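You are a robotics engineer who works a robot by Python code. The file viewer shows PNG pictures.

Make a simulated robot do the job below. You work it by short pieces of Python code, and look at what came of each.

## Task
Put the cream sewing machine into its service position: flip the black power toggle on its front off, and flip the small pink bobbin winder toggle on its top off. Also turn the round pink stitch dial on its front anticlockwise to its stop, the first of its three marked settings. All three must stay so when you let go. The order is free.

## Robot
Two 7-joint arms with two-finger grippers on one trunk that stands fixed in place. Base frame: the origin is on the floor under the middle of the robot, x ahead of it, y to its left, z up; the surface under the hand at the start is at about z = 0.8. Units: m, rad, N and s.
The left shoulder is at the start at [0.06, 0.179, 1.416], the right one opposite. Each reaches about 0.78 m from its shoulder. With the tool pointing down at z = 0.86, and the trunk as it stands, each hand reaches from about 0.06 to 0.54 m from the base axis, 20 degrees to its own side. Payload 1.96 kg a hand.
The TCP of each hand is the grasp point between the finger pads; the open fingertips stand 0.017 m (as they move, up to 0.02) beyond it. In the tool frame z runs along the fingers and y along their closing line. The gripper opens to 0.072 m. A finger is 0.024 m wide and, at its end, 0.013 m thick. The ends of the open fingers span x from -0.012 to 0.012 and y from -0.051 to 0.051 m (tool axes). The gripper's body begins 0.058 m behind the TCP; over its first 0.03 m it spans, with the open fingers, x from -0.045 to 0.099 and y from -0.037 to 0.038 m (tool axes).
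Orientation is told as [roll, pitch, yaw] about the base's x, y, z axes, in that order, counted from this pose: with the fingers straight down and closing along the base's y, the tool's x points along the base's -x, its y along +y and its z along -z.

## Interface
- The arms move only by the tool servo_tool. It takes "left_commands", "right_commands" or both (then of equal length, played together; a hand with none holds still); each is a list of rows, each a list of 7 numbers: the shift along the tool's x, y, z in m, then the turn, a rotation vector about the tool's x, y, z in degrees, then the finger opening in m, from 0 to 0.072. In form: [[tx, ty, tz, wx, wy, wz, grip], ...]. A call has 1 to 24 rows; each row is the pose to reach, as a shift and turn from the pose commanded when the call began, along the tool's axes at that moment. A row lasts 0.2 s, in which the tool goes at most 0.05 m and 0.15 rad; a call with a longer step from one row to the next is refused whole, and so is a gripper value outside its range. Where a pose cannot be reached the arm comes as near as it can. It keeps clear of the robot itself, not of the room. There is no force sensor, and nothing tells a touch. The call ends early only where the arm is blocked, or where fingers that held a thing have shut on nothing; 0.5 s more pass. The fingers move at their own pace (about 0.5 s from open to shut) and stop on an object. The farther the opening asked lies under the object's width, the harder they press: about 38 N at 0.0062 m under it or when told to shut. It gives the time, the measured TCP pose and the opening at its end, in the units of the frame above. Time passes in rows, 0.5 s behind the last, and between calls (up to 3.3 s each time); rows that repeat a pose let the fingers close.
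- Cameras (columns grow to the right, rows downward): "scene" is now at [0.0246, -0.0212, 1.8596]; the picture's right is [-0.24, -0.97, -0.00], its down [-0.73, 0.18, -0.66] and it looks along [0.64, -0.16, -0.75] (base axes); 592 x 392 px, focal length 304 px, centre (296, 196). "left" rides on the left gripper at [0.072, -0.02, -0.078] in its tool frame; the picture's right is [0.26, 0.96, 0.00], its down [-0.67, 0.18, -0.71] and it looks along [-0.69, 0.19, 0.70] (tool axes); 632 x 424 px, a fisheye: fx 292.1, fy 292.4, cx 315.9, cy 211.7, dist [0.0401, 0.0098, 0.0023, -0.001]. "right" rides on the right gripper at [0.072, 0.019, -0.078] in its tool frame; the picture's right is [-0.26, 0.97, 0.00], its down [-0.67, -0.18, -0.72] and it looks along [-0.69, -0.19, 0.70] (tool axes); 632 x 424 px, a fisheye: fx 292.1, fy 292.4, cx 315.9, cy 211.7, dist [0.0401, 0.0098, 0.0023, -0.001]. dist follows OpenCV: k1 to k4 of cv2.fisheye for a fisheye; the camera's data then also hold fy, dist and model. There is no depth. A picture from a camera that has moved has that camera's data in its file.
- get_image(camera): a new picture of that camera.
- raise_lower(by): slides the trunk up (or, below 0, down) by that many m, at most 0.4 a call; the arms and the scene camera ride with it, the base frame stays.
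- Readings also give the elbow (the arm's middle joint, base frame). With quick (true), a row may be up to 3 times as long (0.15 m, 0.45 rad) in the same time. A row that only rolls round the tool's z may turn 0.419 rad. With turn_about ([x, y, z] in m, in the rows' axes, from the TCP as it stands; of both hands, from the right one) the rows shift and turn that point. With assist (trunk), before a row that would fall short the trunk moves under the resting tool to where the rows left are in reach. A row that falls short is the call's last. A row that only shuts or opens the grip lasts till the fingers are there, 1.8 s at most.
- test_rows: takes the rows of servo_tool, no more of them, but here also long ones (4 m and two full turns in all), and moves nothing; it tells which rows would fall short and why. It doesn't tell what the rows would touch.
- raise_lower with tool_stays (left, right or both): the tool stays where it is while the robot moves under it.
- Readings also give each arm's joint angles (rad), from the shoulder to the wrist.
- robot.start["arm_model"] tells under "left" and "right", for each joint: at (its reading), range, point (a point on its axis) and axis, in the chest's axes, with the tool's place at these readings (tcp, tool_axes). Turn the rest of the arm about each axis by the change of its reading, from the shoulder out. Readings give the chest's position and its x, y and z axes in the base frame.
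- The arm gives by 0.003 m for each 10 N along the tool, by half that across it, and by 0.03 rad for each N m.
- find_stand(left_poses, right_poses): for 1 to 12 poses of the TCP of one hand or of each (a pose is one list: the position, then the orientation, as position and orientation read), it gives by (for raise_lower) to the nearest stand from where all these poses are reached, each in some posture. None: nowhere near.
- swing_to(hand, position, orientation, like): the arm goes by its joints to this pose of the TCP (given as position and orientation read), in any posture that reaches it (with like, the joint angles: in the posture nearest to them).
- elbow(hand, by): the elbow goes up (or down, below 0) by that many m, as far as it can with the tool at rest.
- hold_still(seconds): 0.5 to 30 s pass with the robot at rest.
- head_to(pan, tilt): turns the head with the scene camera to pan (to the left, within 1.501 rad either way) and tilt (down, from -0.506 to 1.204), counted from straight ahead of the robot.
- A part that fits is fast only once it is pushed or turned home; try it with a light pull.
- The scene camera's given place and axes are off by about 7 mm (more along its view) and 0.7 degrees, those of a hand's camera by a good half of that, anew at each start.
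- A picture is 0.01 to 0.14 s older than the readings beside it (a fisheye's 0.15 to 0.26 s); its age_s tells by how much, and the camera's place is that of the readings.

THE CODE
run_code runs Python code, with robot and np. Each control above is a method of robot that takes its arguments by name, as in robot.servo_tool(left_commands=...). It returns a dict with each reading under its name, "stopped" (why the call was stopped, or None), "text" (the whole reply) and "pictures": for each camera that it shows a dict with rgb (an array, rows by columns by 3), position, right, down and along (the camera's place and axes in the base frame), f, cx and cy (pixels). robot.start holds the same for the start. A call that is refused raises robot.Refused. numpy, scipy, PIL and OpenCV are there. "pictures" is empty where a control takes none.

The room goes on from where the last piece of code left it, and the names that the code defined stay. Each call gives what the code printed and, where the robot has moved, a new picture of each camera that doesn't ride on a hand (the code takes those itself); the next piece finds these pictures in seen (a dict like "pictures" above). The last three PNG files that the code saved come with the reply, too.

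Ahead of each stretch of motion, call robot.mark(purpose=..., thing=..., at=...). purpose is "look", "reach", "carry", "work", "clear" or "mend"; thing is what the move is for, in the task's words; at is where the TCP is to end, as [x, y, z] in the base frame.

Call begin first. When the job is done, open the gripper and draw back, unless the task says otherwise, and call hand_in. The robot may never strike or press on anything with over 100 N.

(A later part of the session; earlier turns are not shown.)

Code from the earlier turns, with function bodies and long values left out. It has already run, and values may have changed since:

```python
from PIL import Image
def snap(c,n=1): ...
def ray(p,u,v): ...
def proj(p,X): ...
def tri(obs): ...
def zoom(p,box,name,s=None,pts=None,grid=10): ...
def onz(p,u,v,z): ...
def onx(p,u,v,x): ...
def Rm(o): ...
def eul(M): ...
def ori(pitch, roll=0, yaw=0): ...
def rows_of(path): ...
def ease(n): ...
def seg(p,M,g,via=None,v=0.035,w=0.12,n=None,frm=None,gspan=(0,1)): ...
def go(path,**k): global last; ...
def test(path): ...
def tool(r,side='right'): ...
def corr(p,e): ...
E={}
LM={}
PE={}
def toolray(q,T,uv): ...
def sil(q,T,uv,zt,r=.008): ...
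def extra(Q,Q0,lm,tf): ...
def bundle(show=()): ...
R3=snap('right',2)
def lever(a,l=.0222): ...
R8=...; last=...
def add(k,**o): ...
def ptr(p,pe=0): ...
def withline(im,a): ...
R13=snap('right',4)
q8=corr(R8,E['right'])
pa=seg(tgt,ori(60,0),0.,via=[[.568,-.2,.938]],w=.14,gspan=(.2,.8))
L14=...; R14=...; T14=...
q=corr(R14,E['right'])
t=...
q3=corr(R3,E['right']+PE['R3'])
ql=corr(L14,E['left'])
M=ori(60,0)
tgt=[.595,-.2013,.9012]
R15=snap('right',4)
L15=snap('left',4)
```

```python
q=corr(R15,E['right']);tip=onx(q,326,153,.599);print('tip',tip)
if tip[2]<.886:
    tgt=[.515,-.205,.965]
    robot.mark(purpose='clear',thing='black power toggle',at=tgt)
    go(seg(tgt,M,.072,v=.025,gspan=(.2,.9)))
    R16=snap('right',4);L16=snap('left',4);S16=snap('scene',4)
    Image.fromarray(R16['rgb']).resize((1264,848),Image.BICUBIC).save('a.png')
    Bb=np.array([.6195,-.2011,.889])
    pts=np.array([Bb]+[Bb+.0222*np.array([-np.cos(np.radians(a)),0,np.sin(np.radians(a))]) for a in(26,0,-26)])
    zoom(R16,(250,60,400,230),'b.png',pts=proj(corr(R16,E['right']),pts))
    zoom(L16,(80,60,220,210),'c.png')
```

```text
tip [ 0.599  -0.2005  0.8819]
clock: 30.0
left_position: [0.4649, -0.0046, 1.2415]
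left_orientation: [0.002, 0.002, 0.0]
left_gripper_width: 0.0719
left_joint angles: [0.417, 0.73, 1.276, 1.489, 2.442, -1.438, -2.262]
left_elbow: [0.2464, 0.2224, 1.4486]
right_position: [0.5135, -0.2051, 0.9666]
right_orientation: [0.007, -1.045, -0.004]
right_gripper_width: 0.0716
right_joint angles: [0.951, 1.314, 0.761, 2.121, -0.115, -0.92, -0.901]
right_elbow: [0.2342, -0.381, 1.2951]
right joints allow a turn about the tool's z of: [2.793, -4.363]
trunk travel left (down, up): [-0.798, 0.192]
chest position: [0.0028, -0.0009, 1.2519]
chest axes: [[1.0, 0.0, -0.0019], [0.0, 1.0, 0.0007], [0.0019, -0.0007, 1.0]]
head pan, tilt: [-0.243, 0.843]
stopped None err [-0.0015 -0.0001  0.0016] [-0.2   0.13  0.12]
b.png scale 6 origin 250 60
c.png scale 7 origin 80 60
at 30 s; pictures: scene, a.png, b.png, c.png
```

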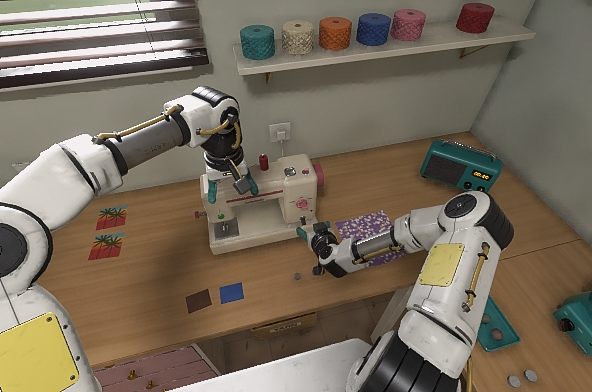

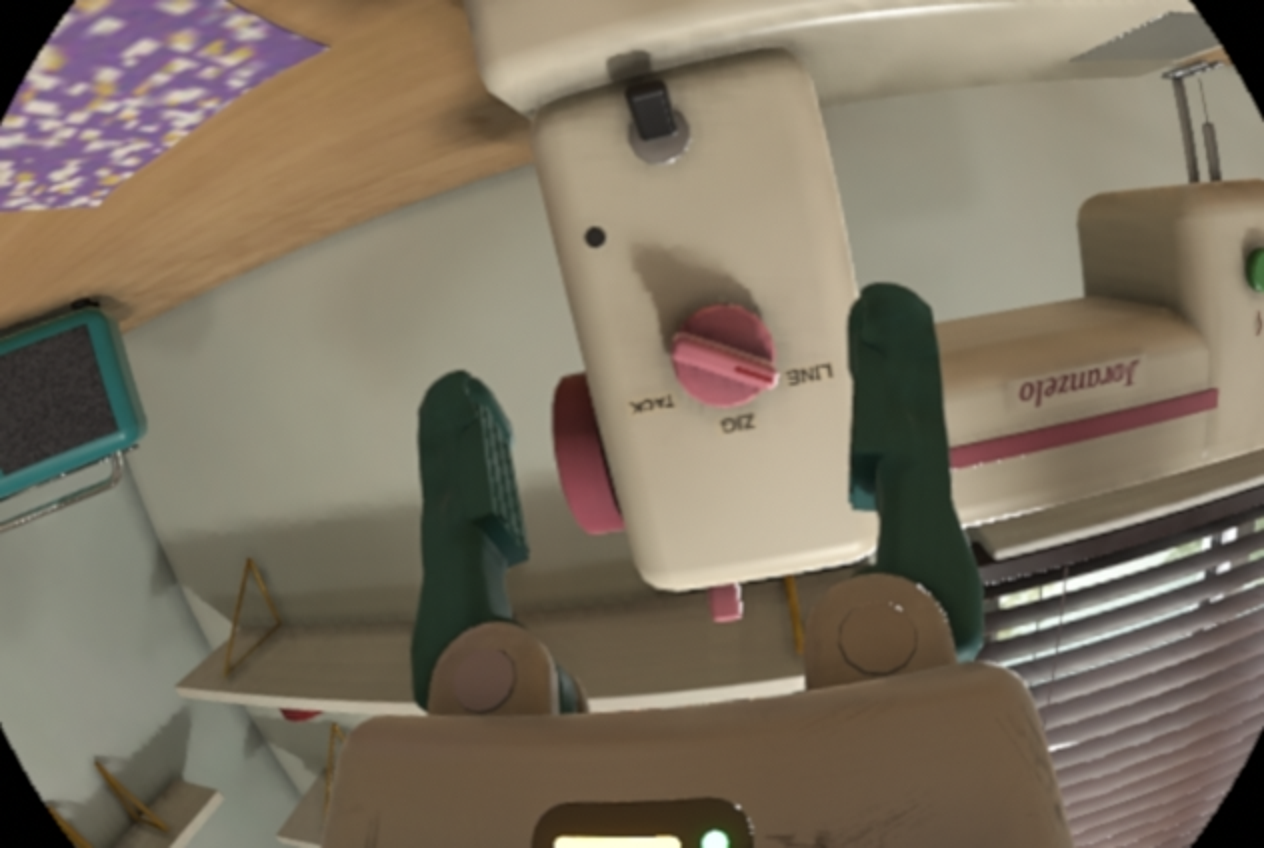

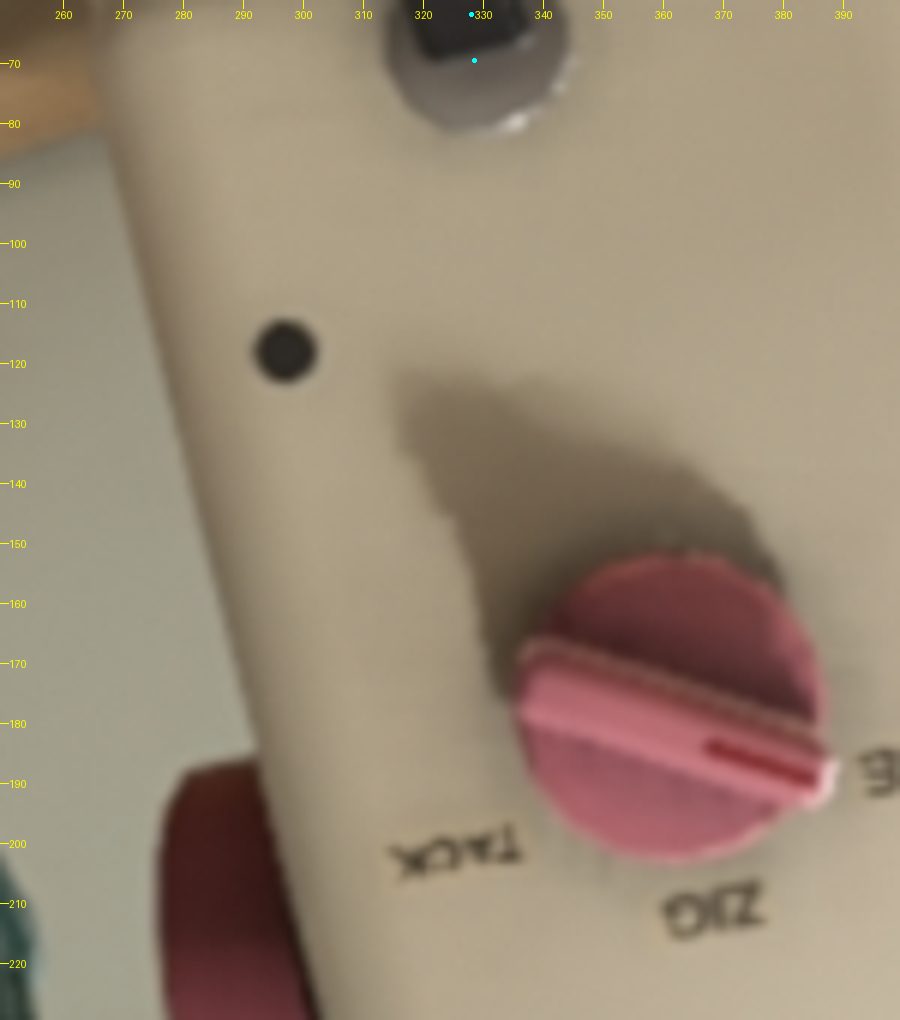

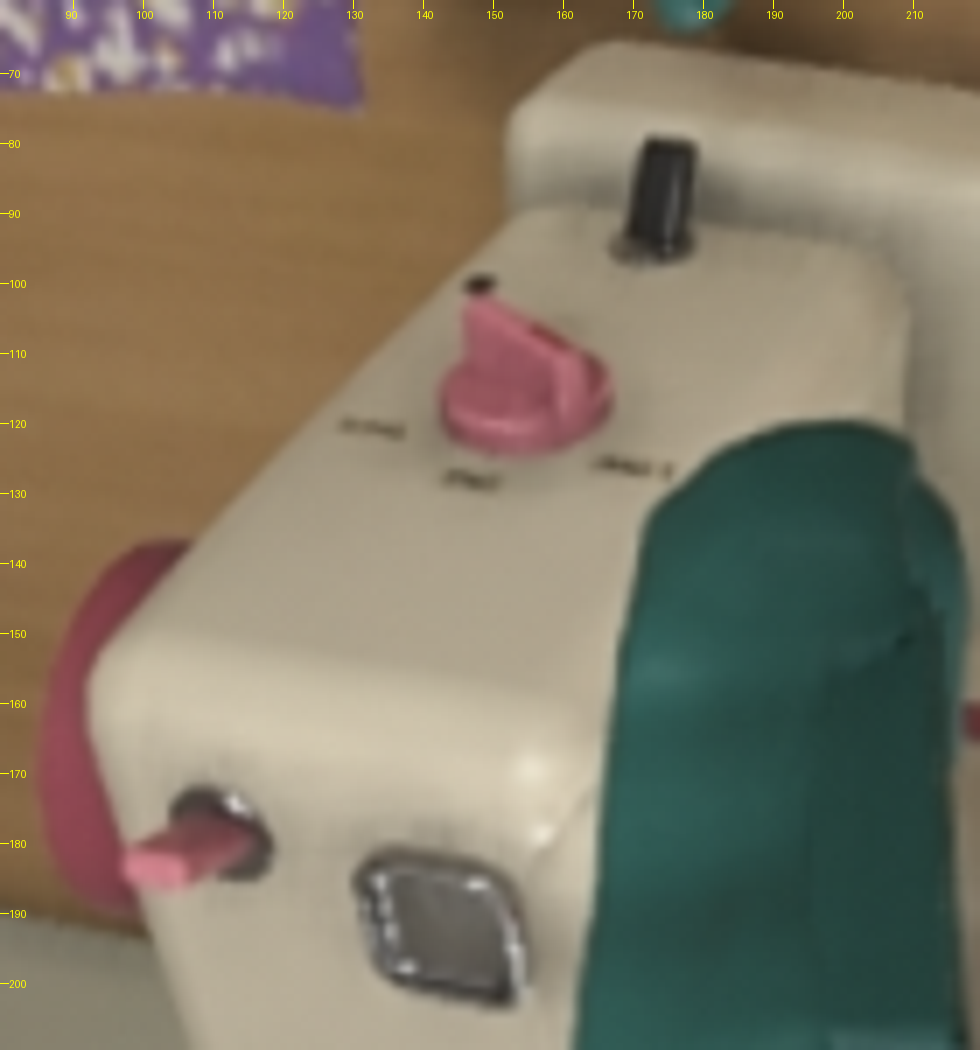

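```python
q=corr(R16,E['right']);ql=corr(L16,E['left'])
b=onx(q,329.3,66.3,.619);t=onx(q,322.7,46,.599);print('black',b,t,np.degrees(np.arctan2(t[2]-b[2],b[0]-t[0])))
print(tri([(q,329.3,66.3),(ql,172.5,94.3)]),tri([(q,322.7,46),(ql,175.2,80)]))
a,c=onx(q,336,174.3,.6005),onx(q,387,190,.6005);print('dial',np.degrees(np.arctan2(a[1]-c[1],c[2]-a[2])))
d=LM['pink_off']-LM['pink_base'];print('pink',np.degrees(np.arctan2(d[0],d[2])),proj(ql,LM['pink_off']))
zoom(R16,(295,15,365,95),'b.png')
```

```text
black [ 0.619  -0.201   0.8924] [ 0.599  -0.2012  0.8829] -25.40771810894834
(array([ 0.6179, -0.2007,  0.8925]), [0.0003, 0.0003]) (array([ 0.5966, -0.2003,  0.8833]), [0.0008, 0.0008])
dial -61.4549613829198
pink -24.446078687781387 [[102.05052297 183.82450287]]
b.png scale 13 origin 295 15
at 30 s; pictures: b.png
```

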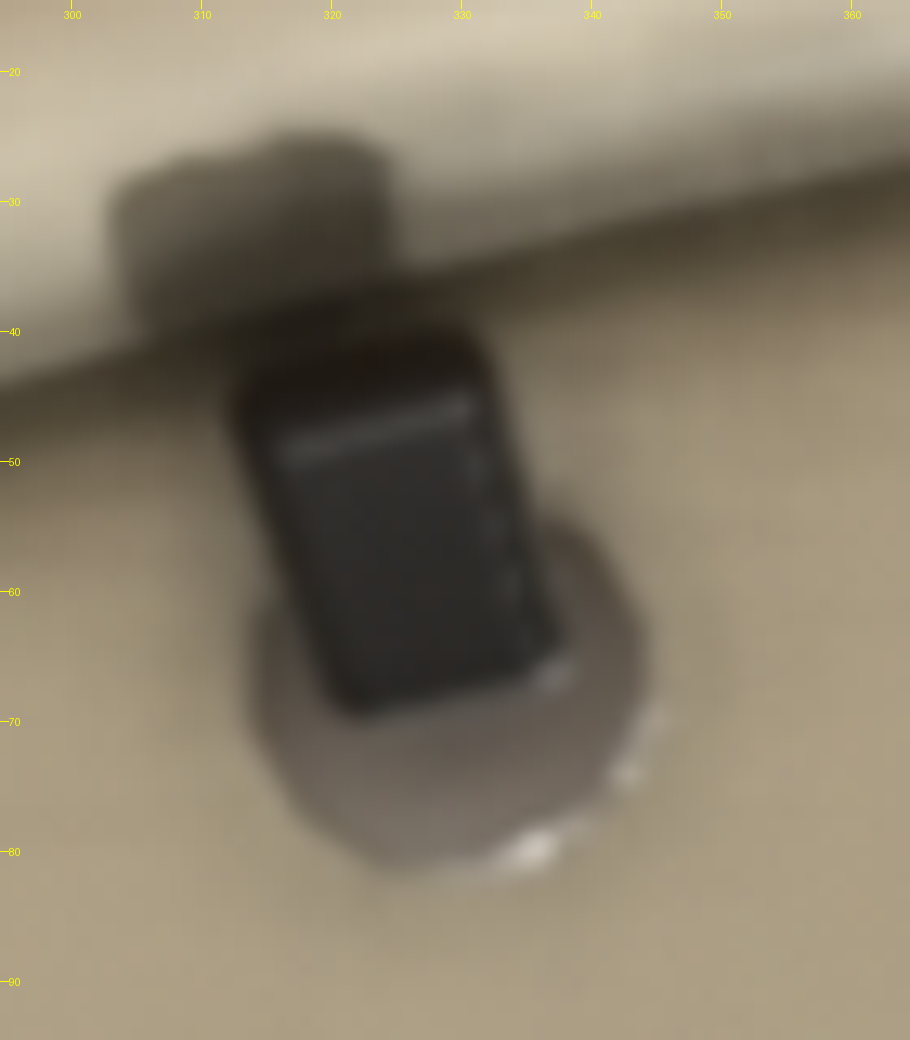

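Request:
hand_in()

```text
Handed in.
```

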